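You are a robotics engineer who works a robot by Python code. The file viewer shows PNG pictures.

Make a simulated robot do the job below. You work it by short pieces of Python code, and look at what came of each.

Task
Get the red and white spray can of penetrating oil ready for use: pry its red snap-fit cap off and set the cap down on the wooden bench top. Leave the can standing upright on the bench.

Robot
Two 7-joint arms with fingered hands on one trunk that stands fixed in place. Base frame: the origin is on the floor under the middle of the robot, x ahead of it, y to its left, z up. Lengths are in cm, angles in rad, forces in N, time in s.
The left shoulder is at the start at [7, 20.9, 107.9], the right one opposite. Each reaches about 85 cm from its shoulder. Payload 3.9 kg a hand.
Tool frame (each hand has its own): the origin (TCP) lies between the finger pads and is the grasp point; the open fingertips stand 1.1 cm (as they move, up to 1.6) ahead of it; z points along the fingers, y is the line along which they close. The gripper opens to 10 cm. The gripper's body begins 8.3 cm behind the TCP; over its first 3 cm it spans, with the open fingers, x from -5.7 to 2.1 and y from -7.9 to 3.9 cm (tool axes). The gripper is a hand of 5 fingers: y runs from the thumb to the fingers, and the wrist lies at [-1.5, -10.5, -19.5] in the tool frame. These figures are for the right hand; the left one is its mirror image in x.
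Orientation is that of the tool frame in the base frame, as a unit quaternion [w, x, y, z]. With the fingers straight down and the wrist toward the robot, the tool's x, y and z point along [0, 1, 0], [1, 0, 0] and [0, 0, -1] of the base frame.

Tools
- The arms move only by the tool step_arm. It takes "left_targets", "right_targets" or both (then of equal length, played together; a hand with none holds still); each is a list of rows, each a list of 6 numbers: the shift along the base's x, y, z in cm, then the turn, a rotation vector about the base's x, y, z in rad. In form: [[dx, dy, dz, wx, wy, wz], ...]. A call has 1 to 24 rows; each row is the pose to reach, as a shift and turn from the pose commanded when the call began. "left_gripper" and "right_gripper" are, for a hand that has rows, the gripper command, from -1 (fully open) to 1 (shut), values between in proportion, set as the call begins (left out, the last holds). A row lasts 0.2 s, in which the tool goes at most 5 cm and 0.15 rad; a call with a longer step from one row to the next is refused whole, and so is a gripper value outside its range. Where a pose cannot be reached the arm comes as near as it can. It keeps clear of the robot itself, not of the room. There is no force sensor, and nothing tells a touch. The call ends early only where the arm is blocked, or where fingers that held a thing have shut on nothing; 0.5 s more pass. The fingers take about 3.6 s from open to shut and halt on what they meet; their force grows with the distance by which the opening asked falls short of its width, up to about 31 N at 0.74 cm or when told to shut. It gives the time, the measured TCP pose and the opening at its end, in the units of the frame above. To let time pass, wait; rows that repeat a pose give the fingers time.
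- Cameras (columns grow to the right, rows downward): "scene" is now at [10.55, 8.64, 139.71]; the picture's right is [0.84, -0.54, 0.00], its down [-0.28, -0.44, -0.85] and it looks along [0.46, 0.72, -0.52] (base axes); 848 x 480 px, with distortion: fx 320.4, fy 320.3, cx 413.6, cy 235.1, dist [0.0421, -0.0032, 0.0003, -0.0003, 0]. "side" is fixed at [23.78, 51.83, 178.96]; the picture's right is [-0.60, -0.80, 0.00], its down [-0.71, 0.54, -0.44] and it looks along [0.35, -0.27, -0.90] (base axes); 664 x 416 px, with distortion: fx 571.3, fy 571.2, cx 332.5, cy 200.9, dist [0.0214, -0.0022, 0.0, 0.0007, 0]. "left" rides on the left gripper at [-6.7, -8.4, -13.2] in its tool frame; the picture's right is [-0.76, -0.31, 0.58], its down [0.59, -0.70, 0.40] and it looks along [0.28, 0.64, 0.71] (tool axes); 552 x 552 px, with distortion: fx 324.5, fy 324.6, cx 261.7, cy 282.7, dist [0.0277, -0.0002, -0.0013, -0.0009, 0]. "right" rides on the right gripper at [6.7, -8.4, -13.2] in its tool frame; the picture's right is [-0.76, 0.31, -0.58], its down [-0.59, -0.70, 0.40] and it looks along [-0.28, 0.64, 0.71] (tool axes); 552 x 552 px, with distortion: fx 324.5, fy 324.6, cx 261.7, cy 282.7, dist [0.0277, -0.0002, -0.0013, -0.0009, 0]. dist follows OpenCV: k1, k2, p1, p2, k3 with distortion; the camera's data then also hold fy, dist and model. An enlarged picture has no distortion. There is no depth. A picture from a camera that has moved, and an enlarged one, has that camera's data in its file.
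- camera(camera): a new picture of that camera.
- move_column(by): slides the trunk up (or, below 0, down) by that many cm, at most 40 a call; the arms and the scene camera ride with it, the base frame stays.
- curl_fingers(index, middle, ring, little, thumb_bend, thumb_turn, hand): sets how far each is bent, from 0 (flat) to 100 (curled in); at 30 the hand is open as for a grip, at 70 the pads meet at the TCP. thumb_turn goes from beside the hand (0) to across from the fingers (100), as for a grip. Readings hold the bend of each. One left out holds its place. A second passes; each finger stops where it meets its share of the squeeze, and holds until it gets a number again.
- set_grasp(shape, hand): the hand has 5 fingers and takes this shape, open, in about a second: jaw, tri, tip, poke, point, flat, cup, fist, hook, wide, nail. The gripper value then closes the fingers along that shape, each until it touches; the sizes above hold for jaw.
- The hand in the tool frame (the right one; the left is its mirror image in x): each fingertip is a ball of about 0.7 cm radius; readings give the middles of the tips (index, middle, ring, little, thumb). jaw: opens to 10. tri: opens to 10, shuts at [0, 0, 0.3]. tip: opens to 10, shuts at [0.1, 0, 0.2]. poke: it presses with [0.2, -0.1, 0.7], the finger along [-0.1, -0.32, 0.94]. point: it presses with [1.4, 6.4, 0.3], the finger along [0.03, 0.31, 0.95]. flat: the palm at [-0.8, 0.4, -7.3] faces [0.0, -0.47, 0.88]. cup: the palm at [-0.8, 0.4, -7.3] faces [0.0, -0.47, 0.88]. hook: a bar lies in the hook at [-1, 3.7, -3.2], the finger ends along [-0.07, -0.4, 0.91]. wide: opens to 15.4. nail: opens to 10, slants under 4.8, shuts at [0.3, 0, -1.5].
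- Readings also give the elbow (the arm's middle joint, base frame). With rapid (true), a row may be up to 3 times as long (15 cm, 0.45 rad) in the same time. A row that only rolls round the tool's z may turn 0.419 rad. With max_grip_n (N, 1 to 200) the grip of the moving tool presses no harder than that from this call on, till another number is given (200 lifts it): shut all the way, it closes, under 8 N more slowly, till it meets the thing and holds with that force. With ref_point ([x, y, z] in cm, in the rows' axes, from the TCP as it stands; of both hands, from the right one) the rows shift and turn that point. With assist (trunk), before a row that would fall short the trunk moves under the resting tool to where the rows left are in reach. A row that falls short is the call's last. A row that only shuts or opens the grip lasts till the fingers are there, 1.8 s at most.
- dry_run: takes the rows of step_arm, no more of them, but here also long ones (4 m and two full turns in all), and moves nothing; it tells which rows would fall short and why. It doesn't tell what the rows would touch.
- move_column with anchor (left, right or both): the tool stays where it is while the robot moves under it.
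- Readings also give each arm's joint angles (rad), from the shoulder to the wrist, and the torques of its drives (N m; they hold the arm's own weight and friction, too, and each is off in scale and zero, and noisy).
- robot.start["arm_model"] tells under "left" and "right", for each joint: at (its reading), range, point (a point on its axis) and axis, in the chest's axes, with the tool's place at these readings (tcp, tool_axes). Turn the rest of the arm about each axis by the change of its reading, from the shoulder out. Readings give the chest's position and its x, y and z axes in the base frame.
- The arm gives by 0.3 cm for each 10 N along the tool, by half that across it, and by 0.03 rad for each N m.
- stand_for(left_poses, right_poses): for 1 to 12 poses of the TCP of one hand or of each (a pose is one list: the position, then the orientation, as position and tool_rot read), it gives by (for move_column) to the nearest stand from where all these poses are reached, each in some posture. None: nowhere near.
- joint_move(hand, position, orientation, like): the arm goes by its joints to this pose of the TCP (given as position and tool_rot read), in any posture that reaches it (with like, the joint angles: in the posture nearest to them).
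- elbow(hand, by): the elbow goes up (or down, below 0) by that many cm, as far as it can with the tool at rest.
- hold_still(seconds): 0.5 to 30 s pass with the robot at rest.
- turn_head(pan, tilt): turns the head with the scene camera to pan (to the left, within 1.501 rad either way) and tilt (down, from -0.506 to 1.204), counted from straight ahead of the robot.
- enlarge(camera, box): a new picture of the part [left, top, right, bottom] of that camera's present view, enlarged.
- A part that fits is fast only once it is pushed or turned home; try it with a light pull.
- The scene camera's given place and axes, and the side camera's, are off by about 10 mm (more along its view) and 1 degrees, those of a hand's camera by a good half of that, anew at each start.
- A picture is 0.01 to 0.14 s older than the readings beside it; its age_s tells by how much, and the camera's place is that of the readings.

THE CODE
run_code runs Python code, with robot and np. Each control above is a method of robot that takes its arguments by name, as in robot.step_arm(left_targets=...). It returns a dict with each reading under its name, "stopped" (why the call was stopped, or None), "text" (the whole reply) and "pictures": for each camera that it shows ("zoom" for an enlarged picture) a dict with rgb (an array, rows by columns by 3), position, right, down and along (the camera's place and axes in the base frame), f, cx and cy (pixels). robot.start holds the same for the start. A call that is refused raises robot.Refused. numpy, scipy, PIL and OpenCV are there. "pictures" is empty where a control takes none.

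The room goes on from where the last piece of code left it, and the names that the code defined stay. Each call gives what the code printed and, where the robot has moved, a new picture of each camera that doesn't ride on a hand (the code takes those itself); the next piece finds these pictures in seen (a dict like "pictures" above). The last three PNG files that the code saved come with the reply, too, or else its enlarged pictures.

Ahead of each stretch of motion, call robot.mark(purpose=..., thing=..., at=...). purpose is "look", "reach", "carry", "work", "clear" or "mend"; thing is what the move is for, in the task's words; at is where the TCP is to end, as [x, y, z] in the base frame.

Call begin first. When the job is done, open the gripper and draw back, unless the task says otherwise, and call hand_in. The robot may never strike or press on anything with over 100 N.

Request:
begin()

```text
The code runs in /workdir/runs/start0.
time_s: 0.0
left_position: [25.73, 53.45, 121.46]
left_tool_rot: [0.001, 0.707, 0.707, 0.0]
left_finger_gap: 9.97
left_shape: jaw
left_bend: [30.0, 30.0, 30.0, 30.0, 30.0, 98.0]
left_fingertips: [[-0.57, 5.51, -0.09], [1.08, 5.71, 0.41], [2.77, 5.74, 0.0], [4.25, 5.33, -2.13], [-0.05, -5.83, 0.24]]
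left_joint angles: [2.581, -0.037, -1.868, 1.592, -2.833, 2.351, 0.6]
left_joint torques: [7.74, -4.03, -3.03, -4.9, 0.44, 0.37, 0.01]
left_elbow: [21.49, 22.64, 132.81]
right_position: [41.61, 11.89, 117.44]
right_tool_rot: [-0.001, 0.443, 0.896, 0.001]
right_finger_gap: 9.98
right_shape: jaw
right_bend: [30.0, 30.0, 30.0, 30.0, 30.0, 98.0]
right_fingertips: [[0.65, 5.52, 0.02], [-1.14, 5.76, 0.4], [-2.76, 5.69, 0.03], [-4.35, 5.2, -2.15], [0.02, -5.82, 0.34]]
right_joint angles: [2.215, 0.318, 1.758, 1.646, 1.255, 1.698, -2.852]
right_joint torques: [11.89, 4.11, 5.53, -5.08, -0.59, -0.6, 0.15]
right_elbow: [29.08, -27.04, 125.4]
trunk travel left (down, up): [-72.1, 11.9]
chest position: [0.09, 0.09, 107.94]
chest axes: [[1.0, 0.0, 0.0], [0.0, 1.0, 0.0], [0.0, 0.0, 1.0]]
head pan, tilt: [1.0, 0.548]
at 0 s; pictures: scene, side
```

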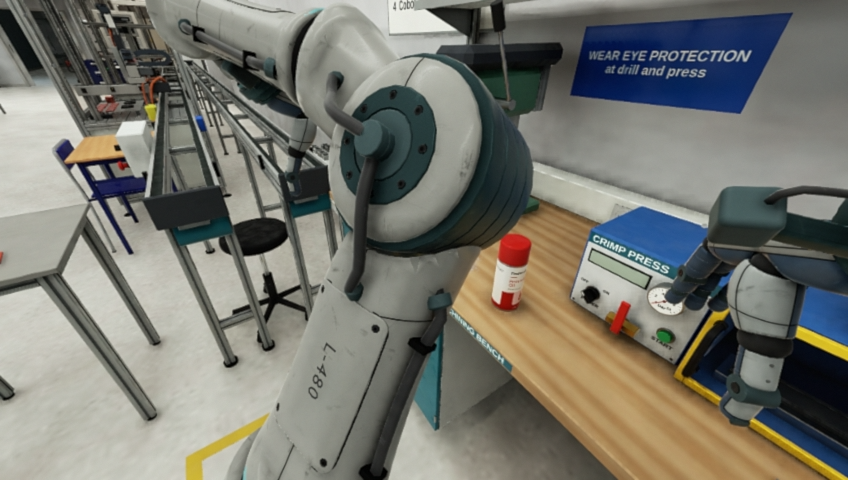

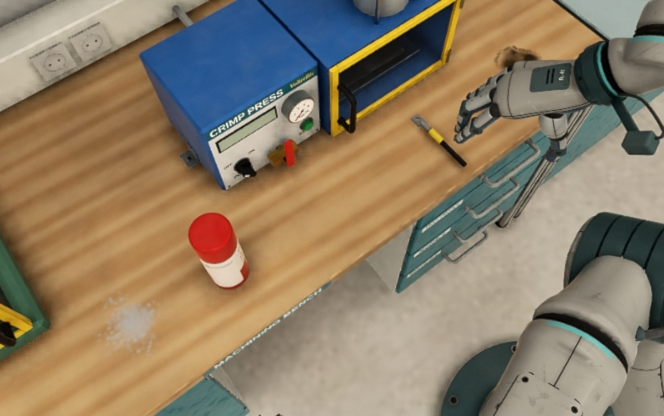

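```python
from PIL import Image
import json
S=robot.start
print(S.keys())
print(json.dumps(S['arm_model'],default=lambda o:np.array(o).tolist()))
for k,p in S['pictures'].items():
    print(k,{a:b for a,b in p.items() if a!='rgb'})
z1=robot.enlarge(camera='side',box=[170,195,280,305])
z2=robot.enlarge(camera='scene',box=[460,220,560,320])
for z in (z1,z2):
    print({a:b for a,b in z['pictures']['zoom'].items() if a!='rgb'}, z['pictures']['zoom']['rgb'].shape)
```

```text
dict_keys(['stopped', 'text', 'time_s', 'left_position', 'left_tool_rot', 'left_finger_gap', 'left_shape', 'left_bend', 'left_fingertips', 'left_joint angles', 'left_joint torques', 'left_elbow', 'right_position', 'right_tool_rot', 'right_finger_gap', 'right_shape', 'right_bend', 'right_fingertips', 'right_joint angles', 'right_joint torques', 'right_elbow', 'trunk travel left (down, up)', 'chest position', 'chest axes', 'head pan, tilt', 'pictures', 'arm_model'])
{"left": {"at": [2.58134, -0.03613, -1.8668, 1.59122, -2.83215, 2.35026, 0.60092], "range": [[-1.15192, 2.96706], [-0.40143, 2.56563], [-2.56563, 2.56563], [0.03491, 2.51327], [-2.86234, 2.86234], [-2.86234, 2.86234], [-3.00197, 3.00197]], "point": [[7.0, 13.95, 0.0], [7.0, 20.87, 0.0], [11.59, 20.56, 7.32], [21.62, 22.67, 24.94], [20.6, 32.93, 29.26], [15.11, 54.84, 33.09], [18.42, 54.84, 28.7]], "axis": [[0.0, -1.0, 0.0], [-0.8472, 0.0, 0.5313], [-0.531, 0.0361, -0.8466], [-0.8159, -0.2915, 0.4993], [0.2395, -0.9564, -0.167], [-0.6919, -0.7144, 0.1041], [-0.602, -0.0007, 0.7985]], "slides": [false, false, false, false, false, false, false], "tcp": [25.64, 53.35, 13.6], "tool_axes": [[-0.0002, 1.0, 0.0006], [1.0, 0.0003, 0.0003], [0.0003, 0.0006, -1.0]]}, "right": {"at": [2.21535, 0.31678, 1.75702, 1.6455, 1.25437, 1.69786, -2.85257], "range":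 [[-1.15192, 2.96706], [-0.40143, 2.56563], [-2.56563, 2.56563], [0.03491, 2.51327], [-2.86234, 2.86234], [-2.86234, 2.86234], [-3.00197, 3.00197]], "point": [[7.0, -13.95, 0.0], [7.0, -20.88, 0.0], [13.56, -23.57, 4.93], [29.28, -27.08, 17.43], [32.38, -17.51, 22.31], [34.13, 4.36, 28.91], [36.76, 6.37, 24.52]], "axis": [[0.0, -1.0, 0.0], [0.6008, 0.0, -0.7994], [0.7596, -0.3116, 0.5709], [-0.6365, -0.1759, 0.7509], [0.0764, 0.9545, 0.2884], [-0.4218, 0.7231, -0.547], [0.4773, 0.3657, -0.799]], "slides": [false, false, false, false, false, false, false], "tcp": [41.56, 11.94, 9.41], "tool_axes": [[-0.6068, 0.7948, 0.0012], [0.7948, 0.6068, -0.0006], [-0.0013, 0.0006, -1.0]]}}
scene {'position': array([ 10.55,   8.64, 139.71]), 'right': array([ 0.8413, -0.5405,  0.    ]), 'down': array([-0.2819, -0.4387, -0.8533]), 'along': array([ 0.4612,  0.7179, -0.5215]), 'f': 320.4, 'cx': 413.6, 'cy': 235.1, 'fy': 320.3, 'dist': array([ 0.0421, -0.0032,  0.0003, -0.0003,  0.    ]), 'model': 'radial', 'age_s': 0.021}
right {'position': array([ 30.95,  12.05, 130.56]), 'right': array([ 0.7041, -0.4163,  0.5753]), 'down': array([-0.2018, -0.8941, -0.3999]), 'along': array([ 0.6808,  0.1655, -0.7135]), 'f': 324.5, 'cx': 261.7, 'cy': 282.7, 'fy': 324.6, 'dist': array([ 0.0277, -0.0002, -0.0013, -0.0009,  0.    ]), 'model': 'radial', 'age_s': 0.041}
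left {'position': array([ 17.25,  46.6 , 134.61]), 'right': array([-0.3061, -0.7577, -0.5763]), 'down': array([-0.7034,  0.588 , -0.3994]), 'along': array([ 0.6415,  0.2831, -0.713 ]), 'f': 324.5, 'cx': 261.7, 'cy': 282.7, 'fy': 324.6, 'dist': array([ 0.0277, -0.0002, -0.0013, -0.0009,  0.    ]), 'model': 'radial', 'age_s': 0.029}
side {'position': array([ 23.78,  51.83, 178.96]), 'right': array([-0.6042, -0.7968,  0.    ]), 'down': array([-0.7138,  0.5413, -0.4444]), 'along': array([ 0.3541, -0.2685, -0.8959]), 'f': 571.3, 'cx': 332.5, 'cy': 200.9, 'fy': 571.2, 'dist': array([ 0.0214, -0.0022,  0.    ,  0.0007,  0.    ]), 'model': 'radial', 'age_s': 0.053}
{'position': array([ 23.78,  51.83, 178.96]), 'right': array([-0.6042, -0.7968,  0.    ]), 'down': array([-0.7138,  0.5413, -0.4444]), 'along': array([ 0.3541, -0.2685, -0.8959]), 'f': 2156.2, 'cx': 737.3, 'cy': 22.2, 'age_s': 0.053} (415, 664, 3)
{'position': array([ 10.55,   8.64, 139.71]), 'right': array([ 0.8413, -0.5405,  0.    ]), 'down': array([-0.2819, -0.4387, -0.8533]), 'along': array([ 0.4612,  0.7179, -0.5215]), 'f': 1548.0, 'cx': -38.6, 'cy': 73.0, 'age_s': 0.021} (482, 848, 3)
at 0 s; pictures: 002_zoom.png, 003_zoom.png
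```

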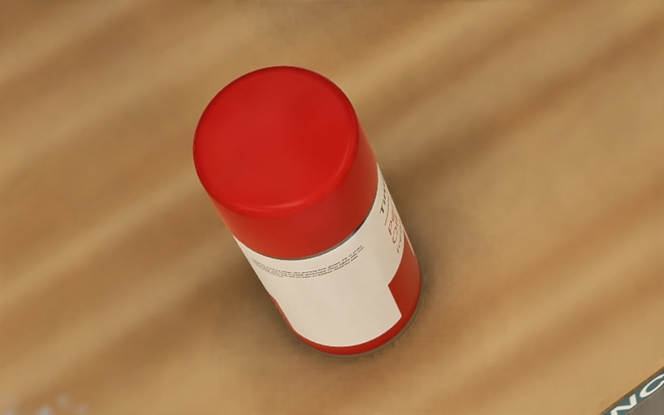

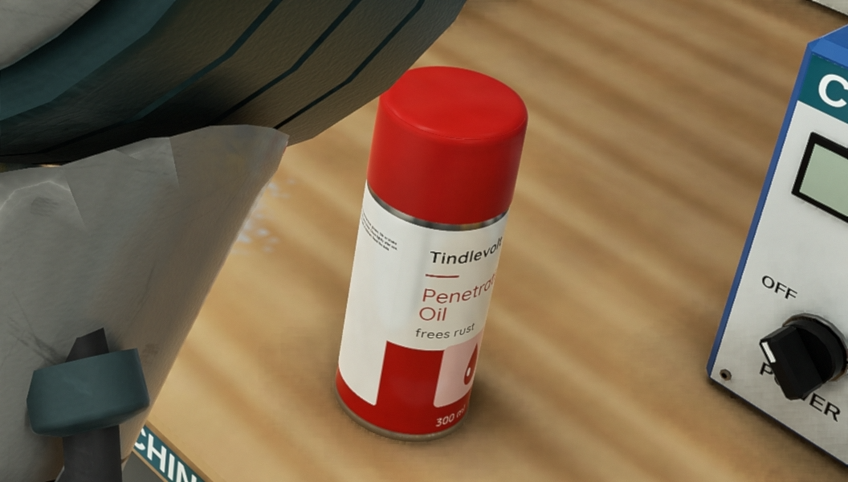

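```python
import cv2
def ray(p,u,v):
    if 'dist' in p:
        K=np.array([[p['f'],0,p['cx']],[0,p.get('fy',p['f']),p['cy']],[0,0,1]])
        x,y=cv2.undistortPoints(np.array([[[u,v]]],float),K,np.array(p['dist']))[0,0]
    else:
        x,y=(u-p['cx'])/p['f'],(v-p['cy'])/p['f']
    d=x*np.array(p['right'])+y*np.array(p['down'])+np.array(p['along'])
    return np.array(p['position'],float),d/np.linalg.norm(d)
def proj(p,P):
    P=np.atleast_2d(P)-p['position']
    X=np.stack([P@p['right'],P@p['down'],P@p['along']],1)
    K=np.array([[p['f'],0,p['cx']],[0,p.get('fy',p['f']),p['cy']],[0,0,1]])
    return cv2.projectPoints(X.astype(float),np.zeros(3),np.zeros(3),K,np.array(p.get('dist',np.zeros(5))))[0][:,0]
def tri(*rays):
    A=np.zeros((3,3));b=np.zeros(3)
    for o,d in rays:
        M=np.eye(3)-np.outer(d,d);A+=M;b+=M@o
    P=np.linalg.solve(A,b)
    return P,[np.linalg.norm(np.cross(P-o,d)) for o,d in rays]
def onz(p,u,v,z):
    o,d=ray(p,u,v);return o+d*(z-o[2])/d[2]
Z1=z1['pictures']['zoom'];Z2=z2['pictures']['zoom']
print('top',tri(ray(Z1,276,140),ray(Z2,454,104)))
print('bot',tri(ray(Z1,347,291),ray(Z2,403,398)))
print('knob',tri(ray(S['pictures']['side'],245,168),ray(S['pictures']['scene'],591,295)))
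print('green',tri(ray(S['pictures']['side'],307,125),ray(S['pictures']['scene'],665,337)))
print('corner',tri(ray(S['pictures']['side'],225,191),ray(S['pictures']['scene'],571,299)))
Image.fromarray(S['pictures']['left']['rgb']).save('l.png')
Image.fromarray(S['pictures']['right']['rgb']).save('r.png')
```

```text
top (array([ 60.90655583,  46.08834193, 102.1680671 ]), [np.float64(0.04716690099397883), np.float64(0.04716690099397709)])
bot (array([61.24685869, 46.0735    , 84.17947092]), [np.float64(0.173708301588118), np.float64(0.1737083015881123)])
knob (array([73.64413306, 33.59674554, 90.25085717]), [np.float64(0.17244001222972236), np.float64(0.17244001222972186)])
green (array([74.3689958 , 19.36961961, 90.24302193]), [np.float64(0.1689380267723197), np.float64(0.16893802677231098)])
corner (array([74.90548525, 38.06222517, 84.89266672]), [np.float64(0.3115045060737016), np.float64(0.31150450607372643)])
at 0 s; pictures: l.png, r.png
```

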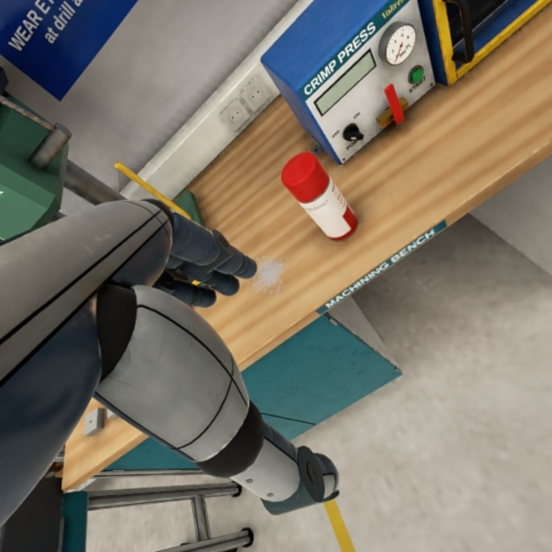

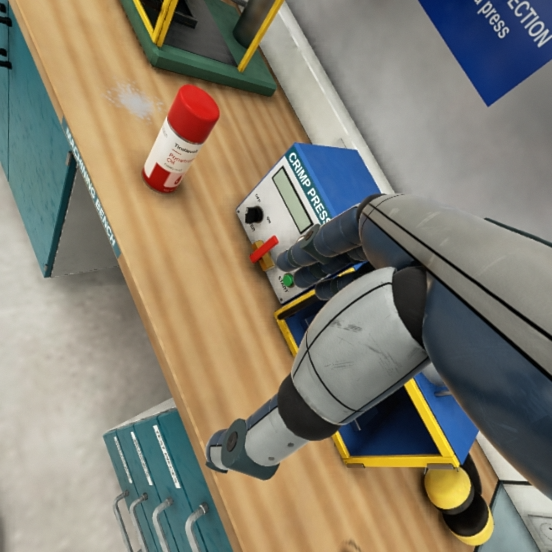

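```python
z3=robot.enlarge(camera='left',box=[260,135,380,255])
z4=robot.enlarge(camera='right',box=[115,75,245,205])
Z3=z3['pictures']['zoom'];Z4=z4['pictures']['zoom']
for z in (Z3,Z4): print({a:b for a,b in z.items() if a!='rgb'}, z['rgb'].shape)
```

```text
{'position': array([ 17.25,  46.6 , 134.61]), 'right': array([-0.3061, -0.7577, -0.5763]), 'down': array([-0.7034,  0.588 , -0.3994]), 'along': array([ 0.6415,  0.2831, -0.713 ]), 'f': 1497.1, 'cx': 7.6, 'cy': 677.5, 'age_s': 0.029} (552, 552, 3)
{'position': array([ 30.95,  12.05, 130.56]), 'right': array([ 0.7041, -0.4163,  0.5753]), 'down': array([-0.2018, -0.8941, -0.3999]), 'along': array([ 0.6808,  0.1655, -0.7135]), 'f': 1388.4, 'cx': 622.0, 'cy': 878.7, 'age_s': 0.041} (552, 552, 3)
at 0 s; pictures: 004_zoom.png, 005_zoom.png
```

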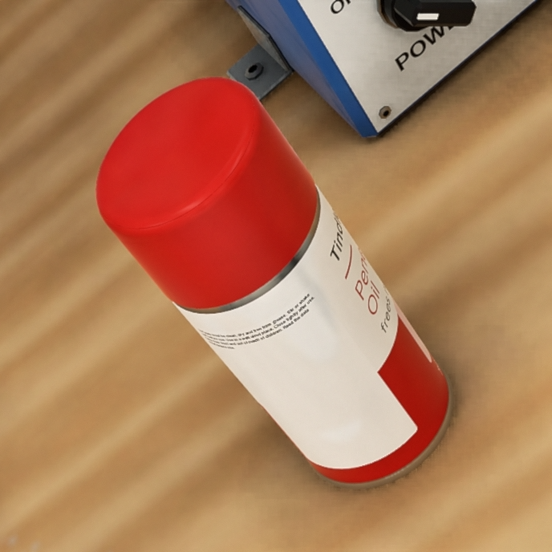

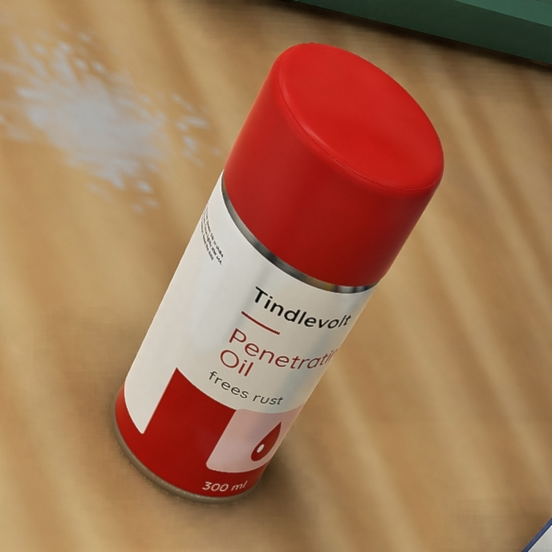

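```python
from scipy.optimize import least_squares
from scipy.spatial.transform import Rotation as Rot
print(tri(ray(Z3,176,151),ray(Z4,360,116)))
obs={'side':(Z1,{'t':[(194,150),(215,97),(280,66),(335,86),(356,115)],'c':[(236,238),(290,260),(335,247),(365,220),(378,178)],'b':[(305,343),(345,357),(390,341),(420,300)]}),
'scene':(Z2,{'t':[(410,69),(450,66),(500,80),(525,105)],'c':[(367,183),(390,208),(440,224),(480,222),(507,210)],'b':[(337,395),(365,427),(410,441),(450,433)]}),
'left':(Z3,{'t':[(97,188),(120,131),(170,89),(215,77),(250,89)],'c':[(176,303),(210,308),(260,289),(300,249),(319,203)],'b':[(318,476),(360,487),(410,470),(445,430),(451,395)]}),
'right':(Z4,{'t':[(283,52),(320,43),(370,62),(420,108),(443,160)],'c':[(223,178),(240,218),(280,258),(330,284),(370,285)],'b':[(114,420),(135,462),(175,492),(215,502),(250,490)]})}
names=list(obs)
def adj(p,e):
    q=dict(p);R=Rot.from_rotvec(e[3:]).as_matrix()
    q['position']=p['position']+e[:3]
    for k in('right','down','along'):q[k]=R@p[k]
    return q
pts={'knob':{'side':(245,168),'scene':(591,295),'left':(352,133),'right':(254,215)},
'green':{'side':(307,125),'scene':(665,337),'left':(416,75),'right':(288,281)},
'corner':{'side':(225,191),'scene':(571,299),'left':(342,165),'right':(236,211)}}
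th=np.linspace(0,2*np.pi,720)
def res(x):
    cx,cy,r,zt,zc,zb=x[:6];out=[]
    for i,n in enumerate(names):
        e=x[6+6*i:12+6*i];Z=adj(obs[n][0],e)
        s=1 if i<2 else .55
        out+=list(e[:3]/(0.7*s))+list(e[3:]/(0.012*s))
        for k,z in(('t',zt-0.15),('c',zc),('b',zb+.1)):
            for u,v in obs[n][1][k]:
                P=onz(Z,u,v,z);out.append((np.hypot(P[0]-cx,P[1]-cy)-r)/0.07)
        for j,(k,o) in enumerate(pts.items()):
            out+=list((proj(adj(S['pictures'][n],e),x[30+3*j:33+3*j])[0]-o[n])/1.5)
    return np.array(out)
x0=np.r_[61,46,3.3,102,97,85,np.zeros(24),73.6,33.6,90,74.4,19.4,90,75,38,85]
f=least_squares(res,x0)
np.set_printoptions(precision=3,suppress=True,linewidth=150)
print(f.x[:6],f.cost);print(f.x[6:30].reshape(4,6));print(f.x[30:].reshape(-1,3))
print(np.sqrt(np.diag(np.linalg.inv(f.jac.T@f.jac)))[:6])
E={n:f.x[6+6*i:12+6*i] for i,n in enumerate(names)}
sd=adj(S['pictures']['side'],E['side']);zb=f.x[5]
for n,uv in dict(edge1=(155,408),edge2=(415,219),green1=(50,327),green2=(0,357),press_bl=(185,160),splat=(131,323),pressR=(330,137)).items(): print(n,onz(sd,*uv,zb))
rd=adj(S['pictures']['right'],E['right'])
for n,uv in dict(g1=(153,67),g2=(272,97)).items(): print(n,onz(rd,*uv,zb))
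sc=adj(S['pictures']['scene'],E['scene'])
print('press top front left',tri(ray(sd,204,135),ray(sc,591,230),ray(rd,293,144)))
```

```text
(array([ 61.3427847 ,  46.1908194 , 102.22397202]), [np.float64(0.4074151245084232), np.float64(0.4074151245084121)])
[ 60.963  46.535   3.21  102.289  97.79   84.765] 21.574932617953618
[[ 0.232 -0.27   0.002  0.008  0.     0.001]
 [ 1.119  0.36  -0.752  0.012  0.006  0.003]
 [ 0.315  0.36  -0.052 -0.003 -0.     0.001]
 [-0.723 -0.387  0.279  0.004  0.012  0.004]]
[[73.545 34.332 90.452]
 [74.244 20.204 90.331]
 [74.883 38.769 84.922]]
[0.53  0.363 0.043 0.557 0.591 0.755]
edge1 [49.268 67.84  84.765]
edge2 [49.219 14.546 84.765]
green1 [70.942 75.393 84.765]
green2 [71.302 83.844 84.765]
press_bl [85.071 41.304 84.765]
splat [63.418 64.457 84.765]
pressR [72.452 16.242 84.765]
g1 [70.979 75.288 84.765]
g2 [108.62   75.859  84.765]
press top front left (array([ 74.407,  38.847, 104.343]), [np.float64(0.04704453544256608), np.float64(0.03370825539967117), np.float64(0.05674000793946607)])
at 0 s; pictures: none, as the robot has not moved
```

```python
def Rq(q): return Rot.from_quat([q[1],q[2],q[3],q[0]])
def qR(R):
    q=R.as_quat();return [q[3],q[0],q[1],q[2]]
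def sideR(h):
    h=np.radians(h);z=np.array([np.cos(h),np.sin(h),0]);x=np.array([0,0,-1.]);return Rot.from_matrix(np.stack([x,np.cross(z,x),z],1))
def topR(h):
    h=np.radians(h);y=np.array([np.cos(h),np.sin(h),0]);z=np.array([0,0,-1.]);return Rot.from_matrix(np.stack([np.cross(y,z),y,z],1))
AM=S['arm_model']
def fk(hand,q,chest=np.array([0,0,107.94])):
    m=AM[hand];R=np.eye(3);t=np.zeros(3);P=[]
    for a,p,q0,qi in zip(m['axis'],m['point'],m['at'],q):
        a=np.array(a);p=np.array(p);P.append(R@p+t+chest)
        Ri=Rot.from_rotvec(a/np.linalg.norm(a)*(qi-q0)).as_matrix()
        t=t+R@(p-Ri@p);R=R@Ri
    return R@np.array(m['tcp'])+t+chest,R@np.array(m['tool_axes']).T,np.array(P)
CAN=np.array([61.0,46.45]);ZB=84.8
pL=np.array(S['left_position']);RL=Rq(S['left_tool_rot'])
pR=np.array(S['right_position']);RR=Rq(S['right_tool_rot'])
def row(p0,R0,p,R): return list(np.r_[np.array(p)-p0,(R*R0.inv()).as_rotvec()])
for h in (0,-20,-40,-60):
    R=sideR(h);z=R.apply([0,0,1])
    g=np.r_[CAN,93]+2*z
    w=np.array([55,22,95])+2*z
    d=robot.dry_run(left_targets=[row(pL,RL,g-10*z+[0,0,2],R),row(pL,RL,g,R),row(pL,RL,g+[0,0,3],R),row(pL,RL,w,R)])
    print(h,d['text'])
print(d.keys())
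print(robot.dry_run(right_targets=[row(pR,RR,[55,22,110],RR),row(pR,RR,[55,22,101],RR)])['text'])
e=robot.enlarge(camera='side',box=[230,60,520,300])
```

```text
0 every row is in reach
left fingertips at the last pose, as now bent (base frame): [[56.9, 27.4, 95.7], [57.3, 27.6, 94.0], [56.9, 27.7, 92.3], [54.8, 27.2, 90.8], [57.2, 16.1, 95.1]]
-20 left hand would fall short: row 4 (row 4: the arm would meet the other arm; short by 0.9 cm and 0.0 rad; another posture of the arm reaches the last pose; with assist the robot looks for a place from which the rows are in reach)
left fingertips at the last pose, as now bent (base frame): [[58.7, 26.4, 95.7], [59.1, 26.4, 94.0], [58.8, 26.7, 92.3], [56.6, 26.9, 90.8], [55.1, 15.7, 95.1]]
-40 every row is in reach
left fingertips at the last pose, as now bent (base frame): [[60.0, 24.8, 95.7], [60.4, 24.7, 94.0], [60.2, 25.1, 92.3], [58.2, 26.0, 90.8], [52.9, 16.0, 95.1]]
-60 every row is in reach
left fingertips at the last pose, as now bent (base frame): [[60.7, 22.9, 95.7], [61.0, 22.7, 94.0], [60.9, 23.1, 92.3], [59.4, 24.6, 90.8], [51.0, 17.0, 95.1]]
dict_keys(['stopped', 'text', 'every row is in reach', 'left fingertips at the last pose, as now bent (base frame)', 'pictures'])
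every row is in reach
right fingertips at the last pose, as now bent (base frame): [[59.0, 25.9, 100.9], [60.1, 24.6, 100.5], [61.2, 23.3, 100.9], [61.8, 21.9, 103.0], [50.3, 18.5, 100.6]]
at 0 s; pictures: scene, side, 011_zoom.png
```

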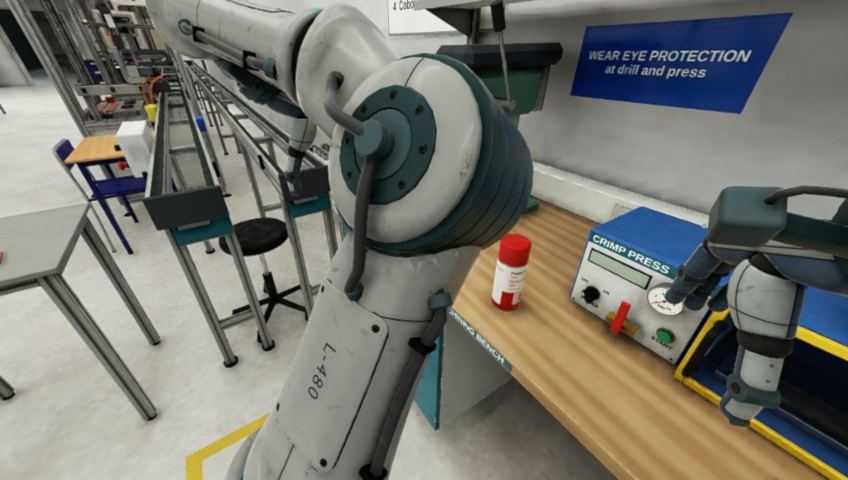

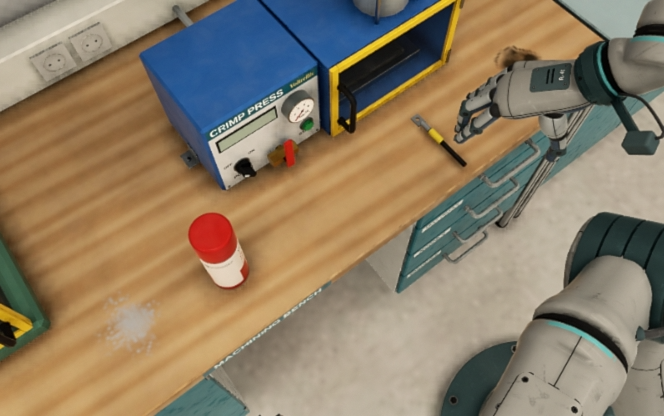

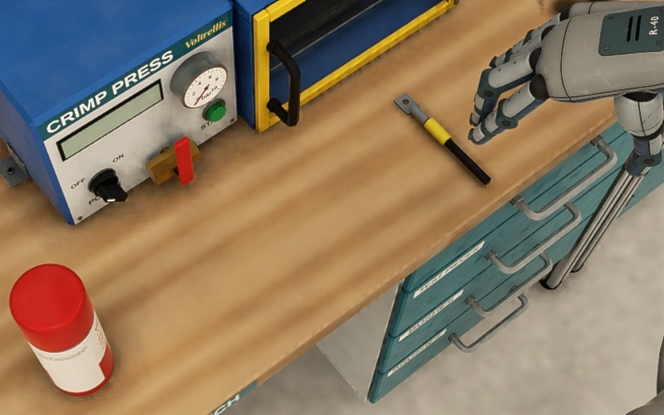

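```python
def ik(hand,p,R,q0,w=0.02):
    rg=np.array(AM[hand]['range'])
    def r(q):
        t,M,_=fk(hand,q)
        return np.r_[(t-p),30*Rot.from_matrix(M@R.as_matrix().T).as_rotvec(),w*10*(q-q0)]
    s=least_squares(r,np.clip(q0,rg[:,0]+1e-3,rg[:,1]-1e-3),bounds=(rg[:,0],rg[:,1]))
    return s.x,np.linalg.norm(s.fun[:6])
def lerpR(R0,R1,s): return Rot.from_rotvec((R1*R0.inv()).as_rotvec()*s)*R0
for h in (-30,-40,-50):
    R=sideR(h);z=R.apply([0,0,1])
    g=np.r_[CAN,93]+2*z;w=np.array([55,22,95])+2*z
    q=np.array(S['left_joint angles']);p0,R0=pL,RL
    for p in (g-11*z,g,w):
        for s in np.linspace(0,1,16)[1:]:
            q,e=ik('left',p0+(p-p0)*s,lerpR(R0,R,s),q)
        p0,R0=p,R
        P=fk('left',q)[2];print(h,q,round(e,3),P[3],P[5])
q=np.array(S['right_joint angles'])
for p in ([55,22,108],[55,22,101],[56,18,101],[55,14,86.5],[56,18,86.5]):
    q,e=ik('right',np.array(p),RR,q);P=fk('right',q)[2];print(p,q,round(e,3),P[3],P[5])
for uv in ((413,117),(465,165)): print('cable',onz(sd,*uv,85.3))
print('lever',tri(ray(sd,291,165),ray(sc,614,332),ray(rd,251,259)))
print('handle',onz(sd,353,130,90))
```

```text
-30 [ 1.868  0.133 -0.889  1.858 -0.924  2.055  1.684] 0.001 [ 34.561  26.976 114.427] [31.062 51.586 91.498]
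-30 [ 1.95   0.046 -0.715  1.735 -0.69   1.672  1.749] 0.0 [ 34.484  24.129 116.483] [40.589 46.086 91.498]
-30 [ 2.349 -0.401 -0.148  2.304 -0.231  1.704  1.41 ] 0.0 [ 28.077  10.017 124.582] [34.589 21.635 93.497]
-40 [ 1.782  0.234 -0.949  1.65  -1.106  2.177  1.694] 0.001 [ 34.22   29.891 112.024] [32.409 56.706 91.498]
-40 [ 1.871  0.086 -0.797  1.628 -0.888  1.833  1.784] 0.0 [ 34.86   25.472 114.391] [40.836 49.636 91.498]
-40 [ 2.285 -0.401 -0.284  2.285 -0.523  1.83   1.467] 0.0 [ 29.157  10.379 123.366] [34.836 25.186 93.497]
-50 [ 1.696  0.346 -0.983  1.394 -1.242  2.265  1.716] 0.001 [ 33.265  32.971 109.582] [34.624 61.515 91.498]
-50 [ 1.789  0.142 -0.864  1.488 -1.064  1.995  1.79 ] 0.0 [ 34.949  27.189 112.17 ] [41.695 53.089 91.498]
-50 [ 2.202 -0.401 -0.423  2.233 -0.8    1.987  1.487] 0.0 [ 30.391  10.736 121.693] [35.695 28.639 93.497]
[55, 22, 108] [ 1.984 -0.101  1.623  1.044  1.177  1.45  -2.992] 0.003 [ 32.912 -15.037 119.475] [ 47.563  14.375 127.481]
[55, 22, 101] [ 1.872 -0.05   1.569  1.187  1.098  1.341 -2.853] 0.001 [ 34.335 -16.482 116.43 ] [ 47.567  14.377 120.482]
[56, 18, 101] [ 1.866  0.079  1.568  1.296  1.104  1.335 -2.873] 0.001 [ 34.702 -20.193 116.353] [ 48.567  10.377 120.482]
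[55, 14, 86.5] [ 1.638  0.247  1.443  1.551  0.878  1.133 -2.64 ] 0.002 [ 35.614 -25.067 109.477] [ 47.568   6.376 105.982]
[56, 18, 86.5] [ 1.624  0.101  1.453  1.382  0.899  1.132 -2.668] 0.001 [ 35.934 -20.839 109.14 ] [ 48.566  10.375 105.981]
cable [65.979  0.719 85.3  ]
cable [51.845  0.037 85.3  ]
lever (array([70.415, 26.725, 87.704]), [np.float64(0.05055000761106716), np.float64(0.12014724820409418), np.float64(0.11190752951607107)])
handle [68.399 13.918 90.   ]
at 0 s; pictures: none, as the robot has not moved
```

```python
def ik_el(hand,p,R,q0,el):
    rg=np.array(AM[hand]['range'])
    def r(q):
        t,M,P=fk(hand,q)
        return np.r_[(t-p),30*Rot.from_matrix(M@R.as_matrix().T).as_rotvec(),0.02*(P[3]-el),0.01*(q-q0)]
    s=least_squares(r,np.clip(q0,rg[:,0]+1e-3,rg[:,1]-1e-3),bounds=(rg[:,0],rg[:,1]))
    return s.x,np.linalg.norm(s.fun[:6])
for h in (-35,-45):
  for el in ([22,45,112],[20,44,98],[20,35,88]):
    R=sideR(h);z=R.apply([0,0,1])
    g=np.r_[CAN,93]+2*z;w=np.array([56,20,95])+2*z
    q=np.array(S['left_joint angles']);p0,R0=pL,RL;e0=np.array(S['left_elbow'])
    for p in (g-11*z,g,w):
        for s in np.linspace(0,1,12)[1:]:
            q,e=ik_el('left',p0+(p-p0)*s,lerpR(R0,R,s),q,e0+(el-e0)*s)
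        p0,R0,e0=p,R,np.array(el)
        P=fk('left',q)[2];print(h,q,round(e,3),P[3],P[5])
    print()
```

```text
-35 [ 2.521  0.839 -0.629  1.759 -1.453  1.462  1.401] 0.005 [ 19.386  43.479 121.146] [31.626 54.177 91.491]
-35 [ 2.437  1.03  -0.164  1.686 -1.266  1.058  1.24 ] 0.003 [ 18.571  45.816 117.039] [40.637 47.865 91.493]
-35 [ 2.043  1.08   0.566  2.27  -0.869  1.478  0.19 ] 0.0 [ 21.491  45.527 112.522] [35.635 21.411 93.496]

-35 [ 2.967  1.145 -0.737  1.759 -1.584  1.083  1.38 ] 0.011 [ 10.914  47.938 117.478] [31.63  54.178 91.486]
-35 [ 2.876  1.837  0.008  1.685 -1.36   0.31   0.928] 0.005 [ 7.887 48.676 99.877] [40.64  47.864 91.494]
-35 [ 2.967  2.566 -0.146  2.29  -0.649  0.732 -0.83 ] 1.057 [ 5.66  36.2   83.401] [34.788 22.008 93.086]

-35 [ 0.532 -0.037 -1.93   1.76   0.487  1.568  3.002] 0.007 [22.561 22.583 83.57 ] [31.625 54.184 91.502]
-35 [ 0.674 -0.197 -2.021  1.686  0.385  1.359  3.002] 0.011 [25.977 17.853 86.266] [40.637 47.877 91.498]
-35 [ 0.1   -0.401 -2.566  1.99   0.885  0.969  3.002] 10.323 [12.184 11.103 81.168] [38.534 31.441 87.15 ]

-45 [ 2.391  0.873 -0.58   1.529 -1.68   1.522  1.589] 0.004 [ 20.582  44.003 118.866] [33.413 59.161 91.494]
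-45 [ 2.382  1.018 -0.168  1.562 -1.566  1.084  1.506] 0.003 [ 19.251  45.653 116.583] [41.192 51.381 91.494]
-45 [ 2.211  1.111  0.375  2.242 -0.959  1.214  0.431] 0.002 [ 19.684  46.208 113.946] [36.19  24.926 93.494]

-45 [ 0.442  0.199 -2.051  1.529  0.699  1.592  3.002] 0.011 [20.1   29.141 83.466] [33.416 59.171 91.504]
-45 [ 0.597 -0.024 -2.117  1.562  0.515  1.474  3.002] 0.013 [24.512 22.719 84.942] [41.195 51.396 91.501]
-45 [ 0.118 -0.401 -2.566  2.008  0.797  1.138  3.002] 7.808 [12.675 11.103 81.268] [38.676 31.562 88.275]

-45 [ 0.442  0.198 -2.05   1.529  0.698  1.593  3.002] 0.004 [20.103 29.131 83.464] [33.413 59.163 91.502]
-45 [ 0.597 -0.024 -2.117  1.562  0.515  1.474  3.002] 0.009 [24.511 22.712 84.941] [41.192 51.39  91.499]
-45 [ 0.118 -0.401 -2.566  2.008  0.797  1.138  3.002] 7.808 [12.674 11.103 81.268] [38.675 31.562 88.275]
at 0 s; pictures: none, as the robot has not moved
```

```python
def ease(n,a=0.25):
    t=np.linspace(0,1,n+1)[1:];v=1/(1-a)
    return np.where(t<a,v*t*t/(2*a),np.where(t>1-a,1-v*(1-t)**2/(2*a),v*(t-a/2)))
def bez(P,s):
    P=[np.array(p,float) for p in P]
    while len(P)>1: P=[a+(b-a)*s for a,b in zip(P,P[1:])]
    return P[0]
def path(p0,R0,ctrl,R1,n,rs=1.0):
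    return [row(p0,R0,bez([p0]+list(ctrl),s),lerpR(R0,R1,min(1,s/rs))) for s in ease(n)]
def chk(rows):
    a=np.array([[0]*6]+rows);return np.linalg.norm(np.diff(a[:,:3],axis=0),axis=1).max(),max((Rot.from_rotvec(y[3:])*Rot.from_rotvec(x[3:]).inv()).magnitude() for x,y in zip(a,a[1:]))
RG=sideR(-42);zG=RG.apply([0,0,1]);yG=RG.apply([0,1,0])
G=np.r_[CAN,93.5]+2*zG
pre=G-9*zG
rows=path(pL,RL,[pre-9*zG+[0,0,3],pre],RG,21)
print(chk(rows));d=robot.dry_run(left_targets=rows);print(d['text'])
if 'every row' in d['text']:
    robot.mark(purpose='reach',thing='spray can of penetrating oil',at=list(map(float,G)))
    r=robot.step_arm(left_targets=rows,left_gripper=-1);print(r['text'])
    cL=pre.copy()
    c=robot.camera(camera='left')['pictures']['left'];Image.fromarray(c['rgb']).save('l.png')
```

```text
(np.float64(3.6926973267747156), 0.11017558582055673)
every row is in reach
left fingertips at the last pose, as now bent (base frame): [[59.4, 55.1, 94.2], [59.8, 55.0, 92.5], [59.6, 55.3, 90.8], [57.7, 56.4, 89.3], [52.0, 46.5, 93.6]]
time_s: 4.7
left_position: [55.73, 51.1, 93.4]
left_tool_rot: [0.659, 0.253, 0.661, -0.252]
left_finger_gap: 9.97
left_shape: jaw
left_bend: [30.0, 30.0, 30.0, 30.0, 30.0, 98.0]
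left_fingertips: [[-0.57, 5.51, -0.09], [1.08, 5.71, 0.41], [2.77, 5.74, 0.0], [4.31, 5.4, -2.18], [-0.05, -5.83, 0.24]]
left_joint angles: [1.829, 0.237, -0.92, 1.625, -1.134, 2.119, 1.7]
left_joint torques: [17.84, -1.48, -4.34, -2.54, 0.6, 0.62, -0.06]
left_elbow: [34.09, 29.95, 113.1]
right_position: [41.62, 11.9, 117.44]
right_tool_rot: [-0.001, 0.443, 0.896, 0.001]
right_finger_gap: 9.98
right_shape: jaw
right_bend: [30.0, 30.0, 30.0, 30.0, 30.0, 98.0]
right_fingertips: [[0.65, 5.52, 0.02], [-1.14, 5.76, 0.4], [-2.76, 5.69, 0.03], [-4.35, 5.2, -2.15], [0.02, -5.82, 0.34]]
right_joint angles: [2.217, 0.316, 1.758, 1.644, 1.255, 1.698, -2.854]
right_joint torques: [11.65, 4.32, 5.85, -5.57, -0.6, -0.57, 0.17]
right_elbow: [29.24, -27.44, 125.46]
left joints allow a turn about the tool's z of: [1.571, -1.222]
trunk travel left (down, up): [-72.1, 11.9]
chest position: [0.09, 0.1, 107.89]
chest axes: [[1.0, 0.0, 0.0], [0.0, 1.0, -0.0001], [0.0, 0.0001, 1.0]]
head pan, tilt: [1.0, 0.548]
at 5 s; pictures: scene, side, l.png
```

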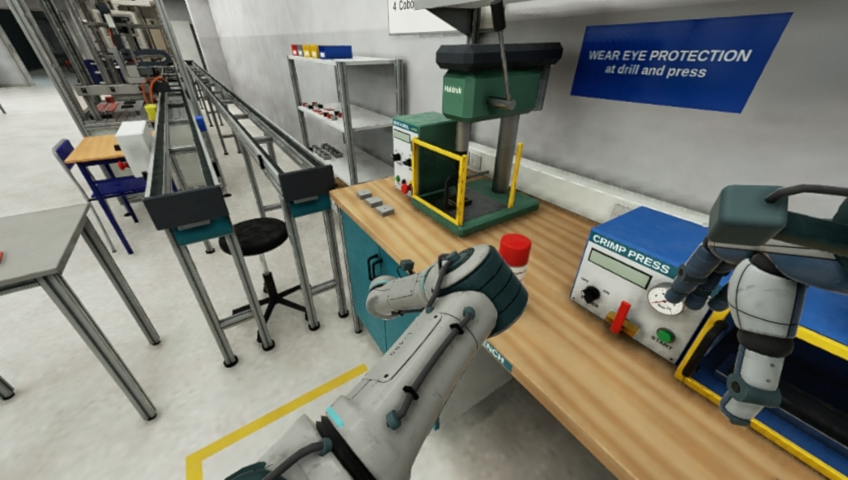

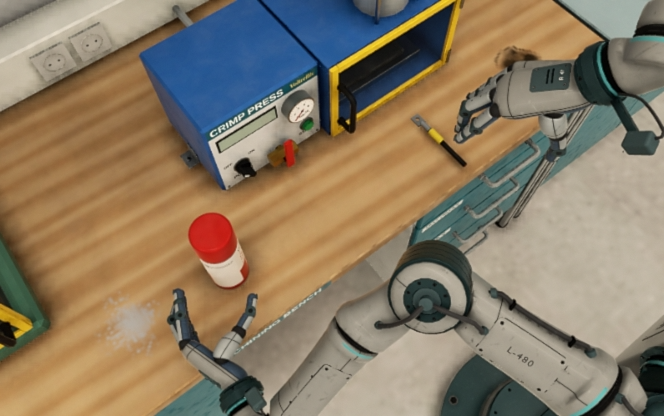

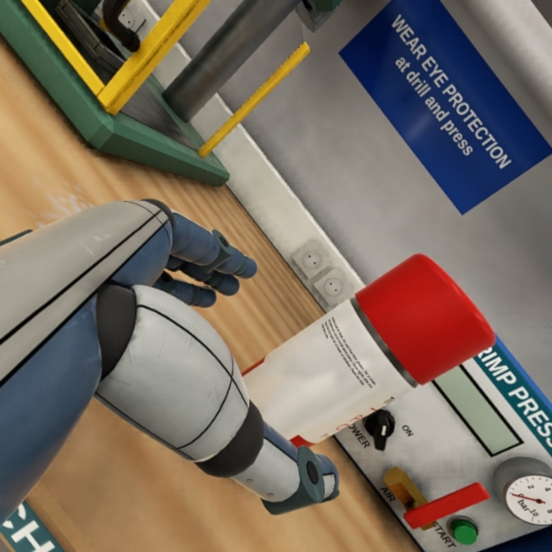

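```python
def circ(c,z,r=3.25): 
    t=np.linspace(0,2*np.pi,60);return np.stack([c[0]+r*np.cos(t),c[1]+r*np.sin(t),np.full(60,z)],1)
def over(p,curves,pts,name,sc=1.5):
    im=cv2.resize(np.ascontiguousarray(p['rgb']),None,fx=sc,fy=sc,interpolation=cv2.INTER_CUBIC)
    for C in curves:
        cv2.polylines(im,[np.round((proj(p,C)+.5)*sc).astype(np.int32)],False,(0,255,0),1,cv2.LINE_AA)
    for P in pts:
        u=(proj(p,P)[0]+.5)*sc;cv2.circle(im,(int(u[0]),int(u[1])),3,(255,255,0),-1)
    Image.fromarray(im).save(name)
def tips(r,h): return Rq(r[h+'_tool_rot']).apply(r[h+'_fingertips'])+r[h+'_position']
cur=[circ(CAN,z) for z in (102.3,97.8,84.8)]
over(c,cur,tips(r,'left'),'a.png')
z=robot.enlarge(camera='side',box=[140,200,300,400])['pictures']['zoom']
over(adj(z,E['side']),cur+[circ(CAN,94)],list(tips(r,'left'))+[r['left_position']],'b.png')
```

```text
at 5 s; pictures: a.png, b.png
```

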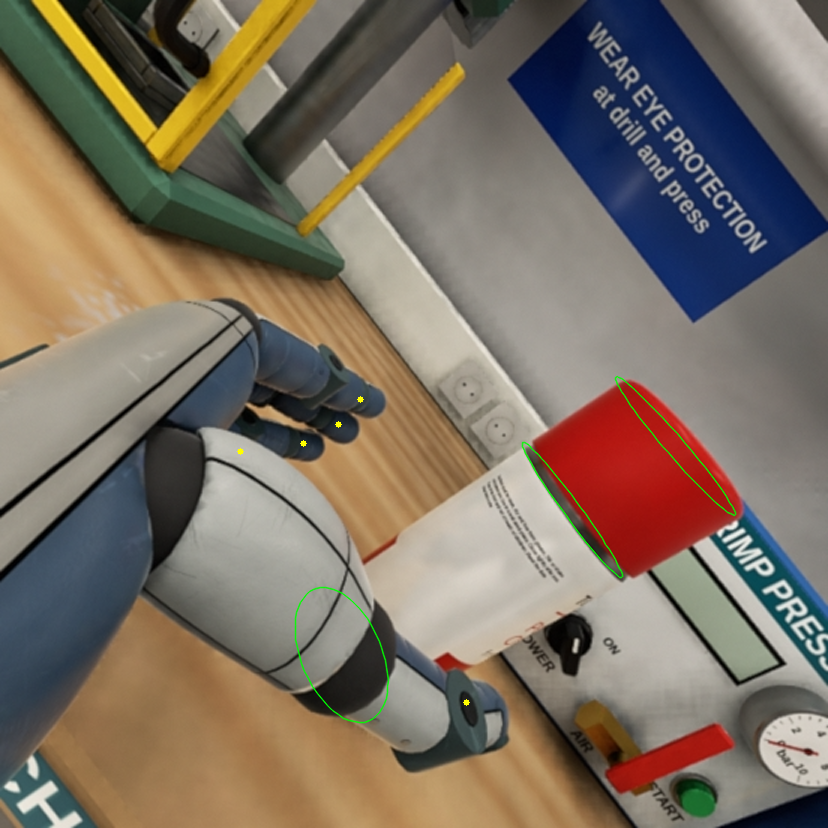

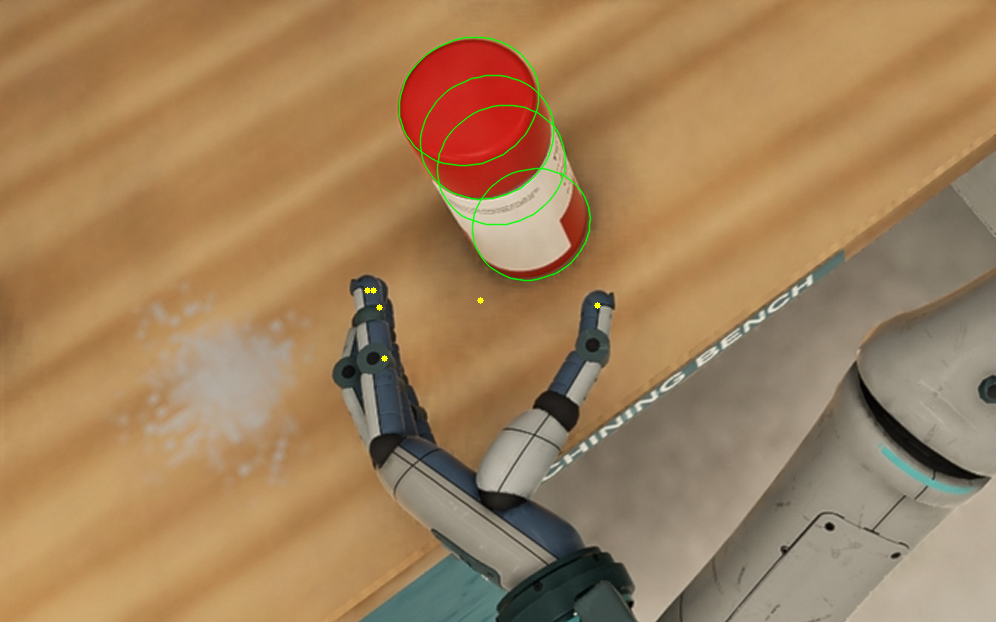

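```python
G=np.r_[CAN,93.5]+1.9*zG
rows=path(cL,RG,[G],RG,7)
r=robot.step_arm(left_targets=rows);cL=G.copy();print(r['stopped'],r['left_position'],r['left_joint torques'])
r=robot.step_arm(left_targets=[[0]*6],left_gripper=1);print(r['text'])
c=robot.camera(camera='left')['pictures']['left'];over(c,cur,tips(r,'left'),'a.png')
z=robot.enlarge(camera='side',box=[140,200,300,360])['pictures']['zoom']
over(adj(z,E['side']),cur,list(tips(r,'left')),'b.png')
z=robot.enlarge(camera='right',box=[90,65,245,220])['pictures']['zoom']
over(adj(z,E['right']),cur,list(tips(r,'left')),'c.png')
```

```text
None [62.65, 44.95, 93.56] [20.17, -1.39, -3.85, -2.95, 0.58, 0.59, -0.11]
time_s: 9.3
left_position: [62.67, 44.91, 93.57]
left_tool_rot: [0.66, 0.254, 0.66, -0.252]
left_finger_gap: 5.44
left_shape: jaw
left_bend: [45.0, 56.0, 52.0, 37.0, 48.0, 100.0]
left_fingertips: [[-0.6, 3.91, 0.4], [1.1, 2.52, 0.2], [2.8, 3.0, 0.01], [4.33, 4.94, -1.74], [-0.14, -2.87, 0.18]]
left_joint angles: [1.887, 0.101, -0.801, 1.618, -0.942, 1.852, 1.778]
left_joint torques: [18.7, -0.72, -3.87, -3.13, 0.45, 0.68, -0.12]
left_elbow: [34.5, 25.61, 114.85]
right_position: [41.63, 11.89, 117.44]
right_tool_rot: [-0.001, 0.443, 0.896, 0.001]
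right_finger_gap: 9.98
right_shape: jaw
right_bend: [30.0, 30.0, 30.0, 30.0, 30.0, 98.0]
right_fingertips: [[0.65, 5.52, 0.02], [-1.14, 5.76, 0.4], [-2.76, 5.69, 0.03], [-4.35, 5.2, -2.15], [0.02, -5.82, 0.34]]
right_joint angles: [2.217, 0.316, 1.758, 1.644, 1.255, 1.698, -2.854]
right_joint torques: [11.97, 4.08, 5.54, -5.35, -0.61, -0.6, 0.16]
right_elbow: [29.24, -27.44, 125.46]
left joints allow a turn about the tool's z of: [1.571, -0.873]
trunk travel left (down, up): [-72.1, 11.9]
chest position: [0.1, 0.09, 107.9]
chest axes: [[1.0, 0.0, -0.0001], [0.0, 1.0, 0.0], [0.0001, 0.0, 1.0]]
head pan, tilt: [1.0, 0.548]
at 9 s; pictures: scene, side, a.png, b.png, c.png
```

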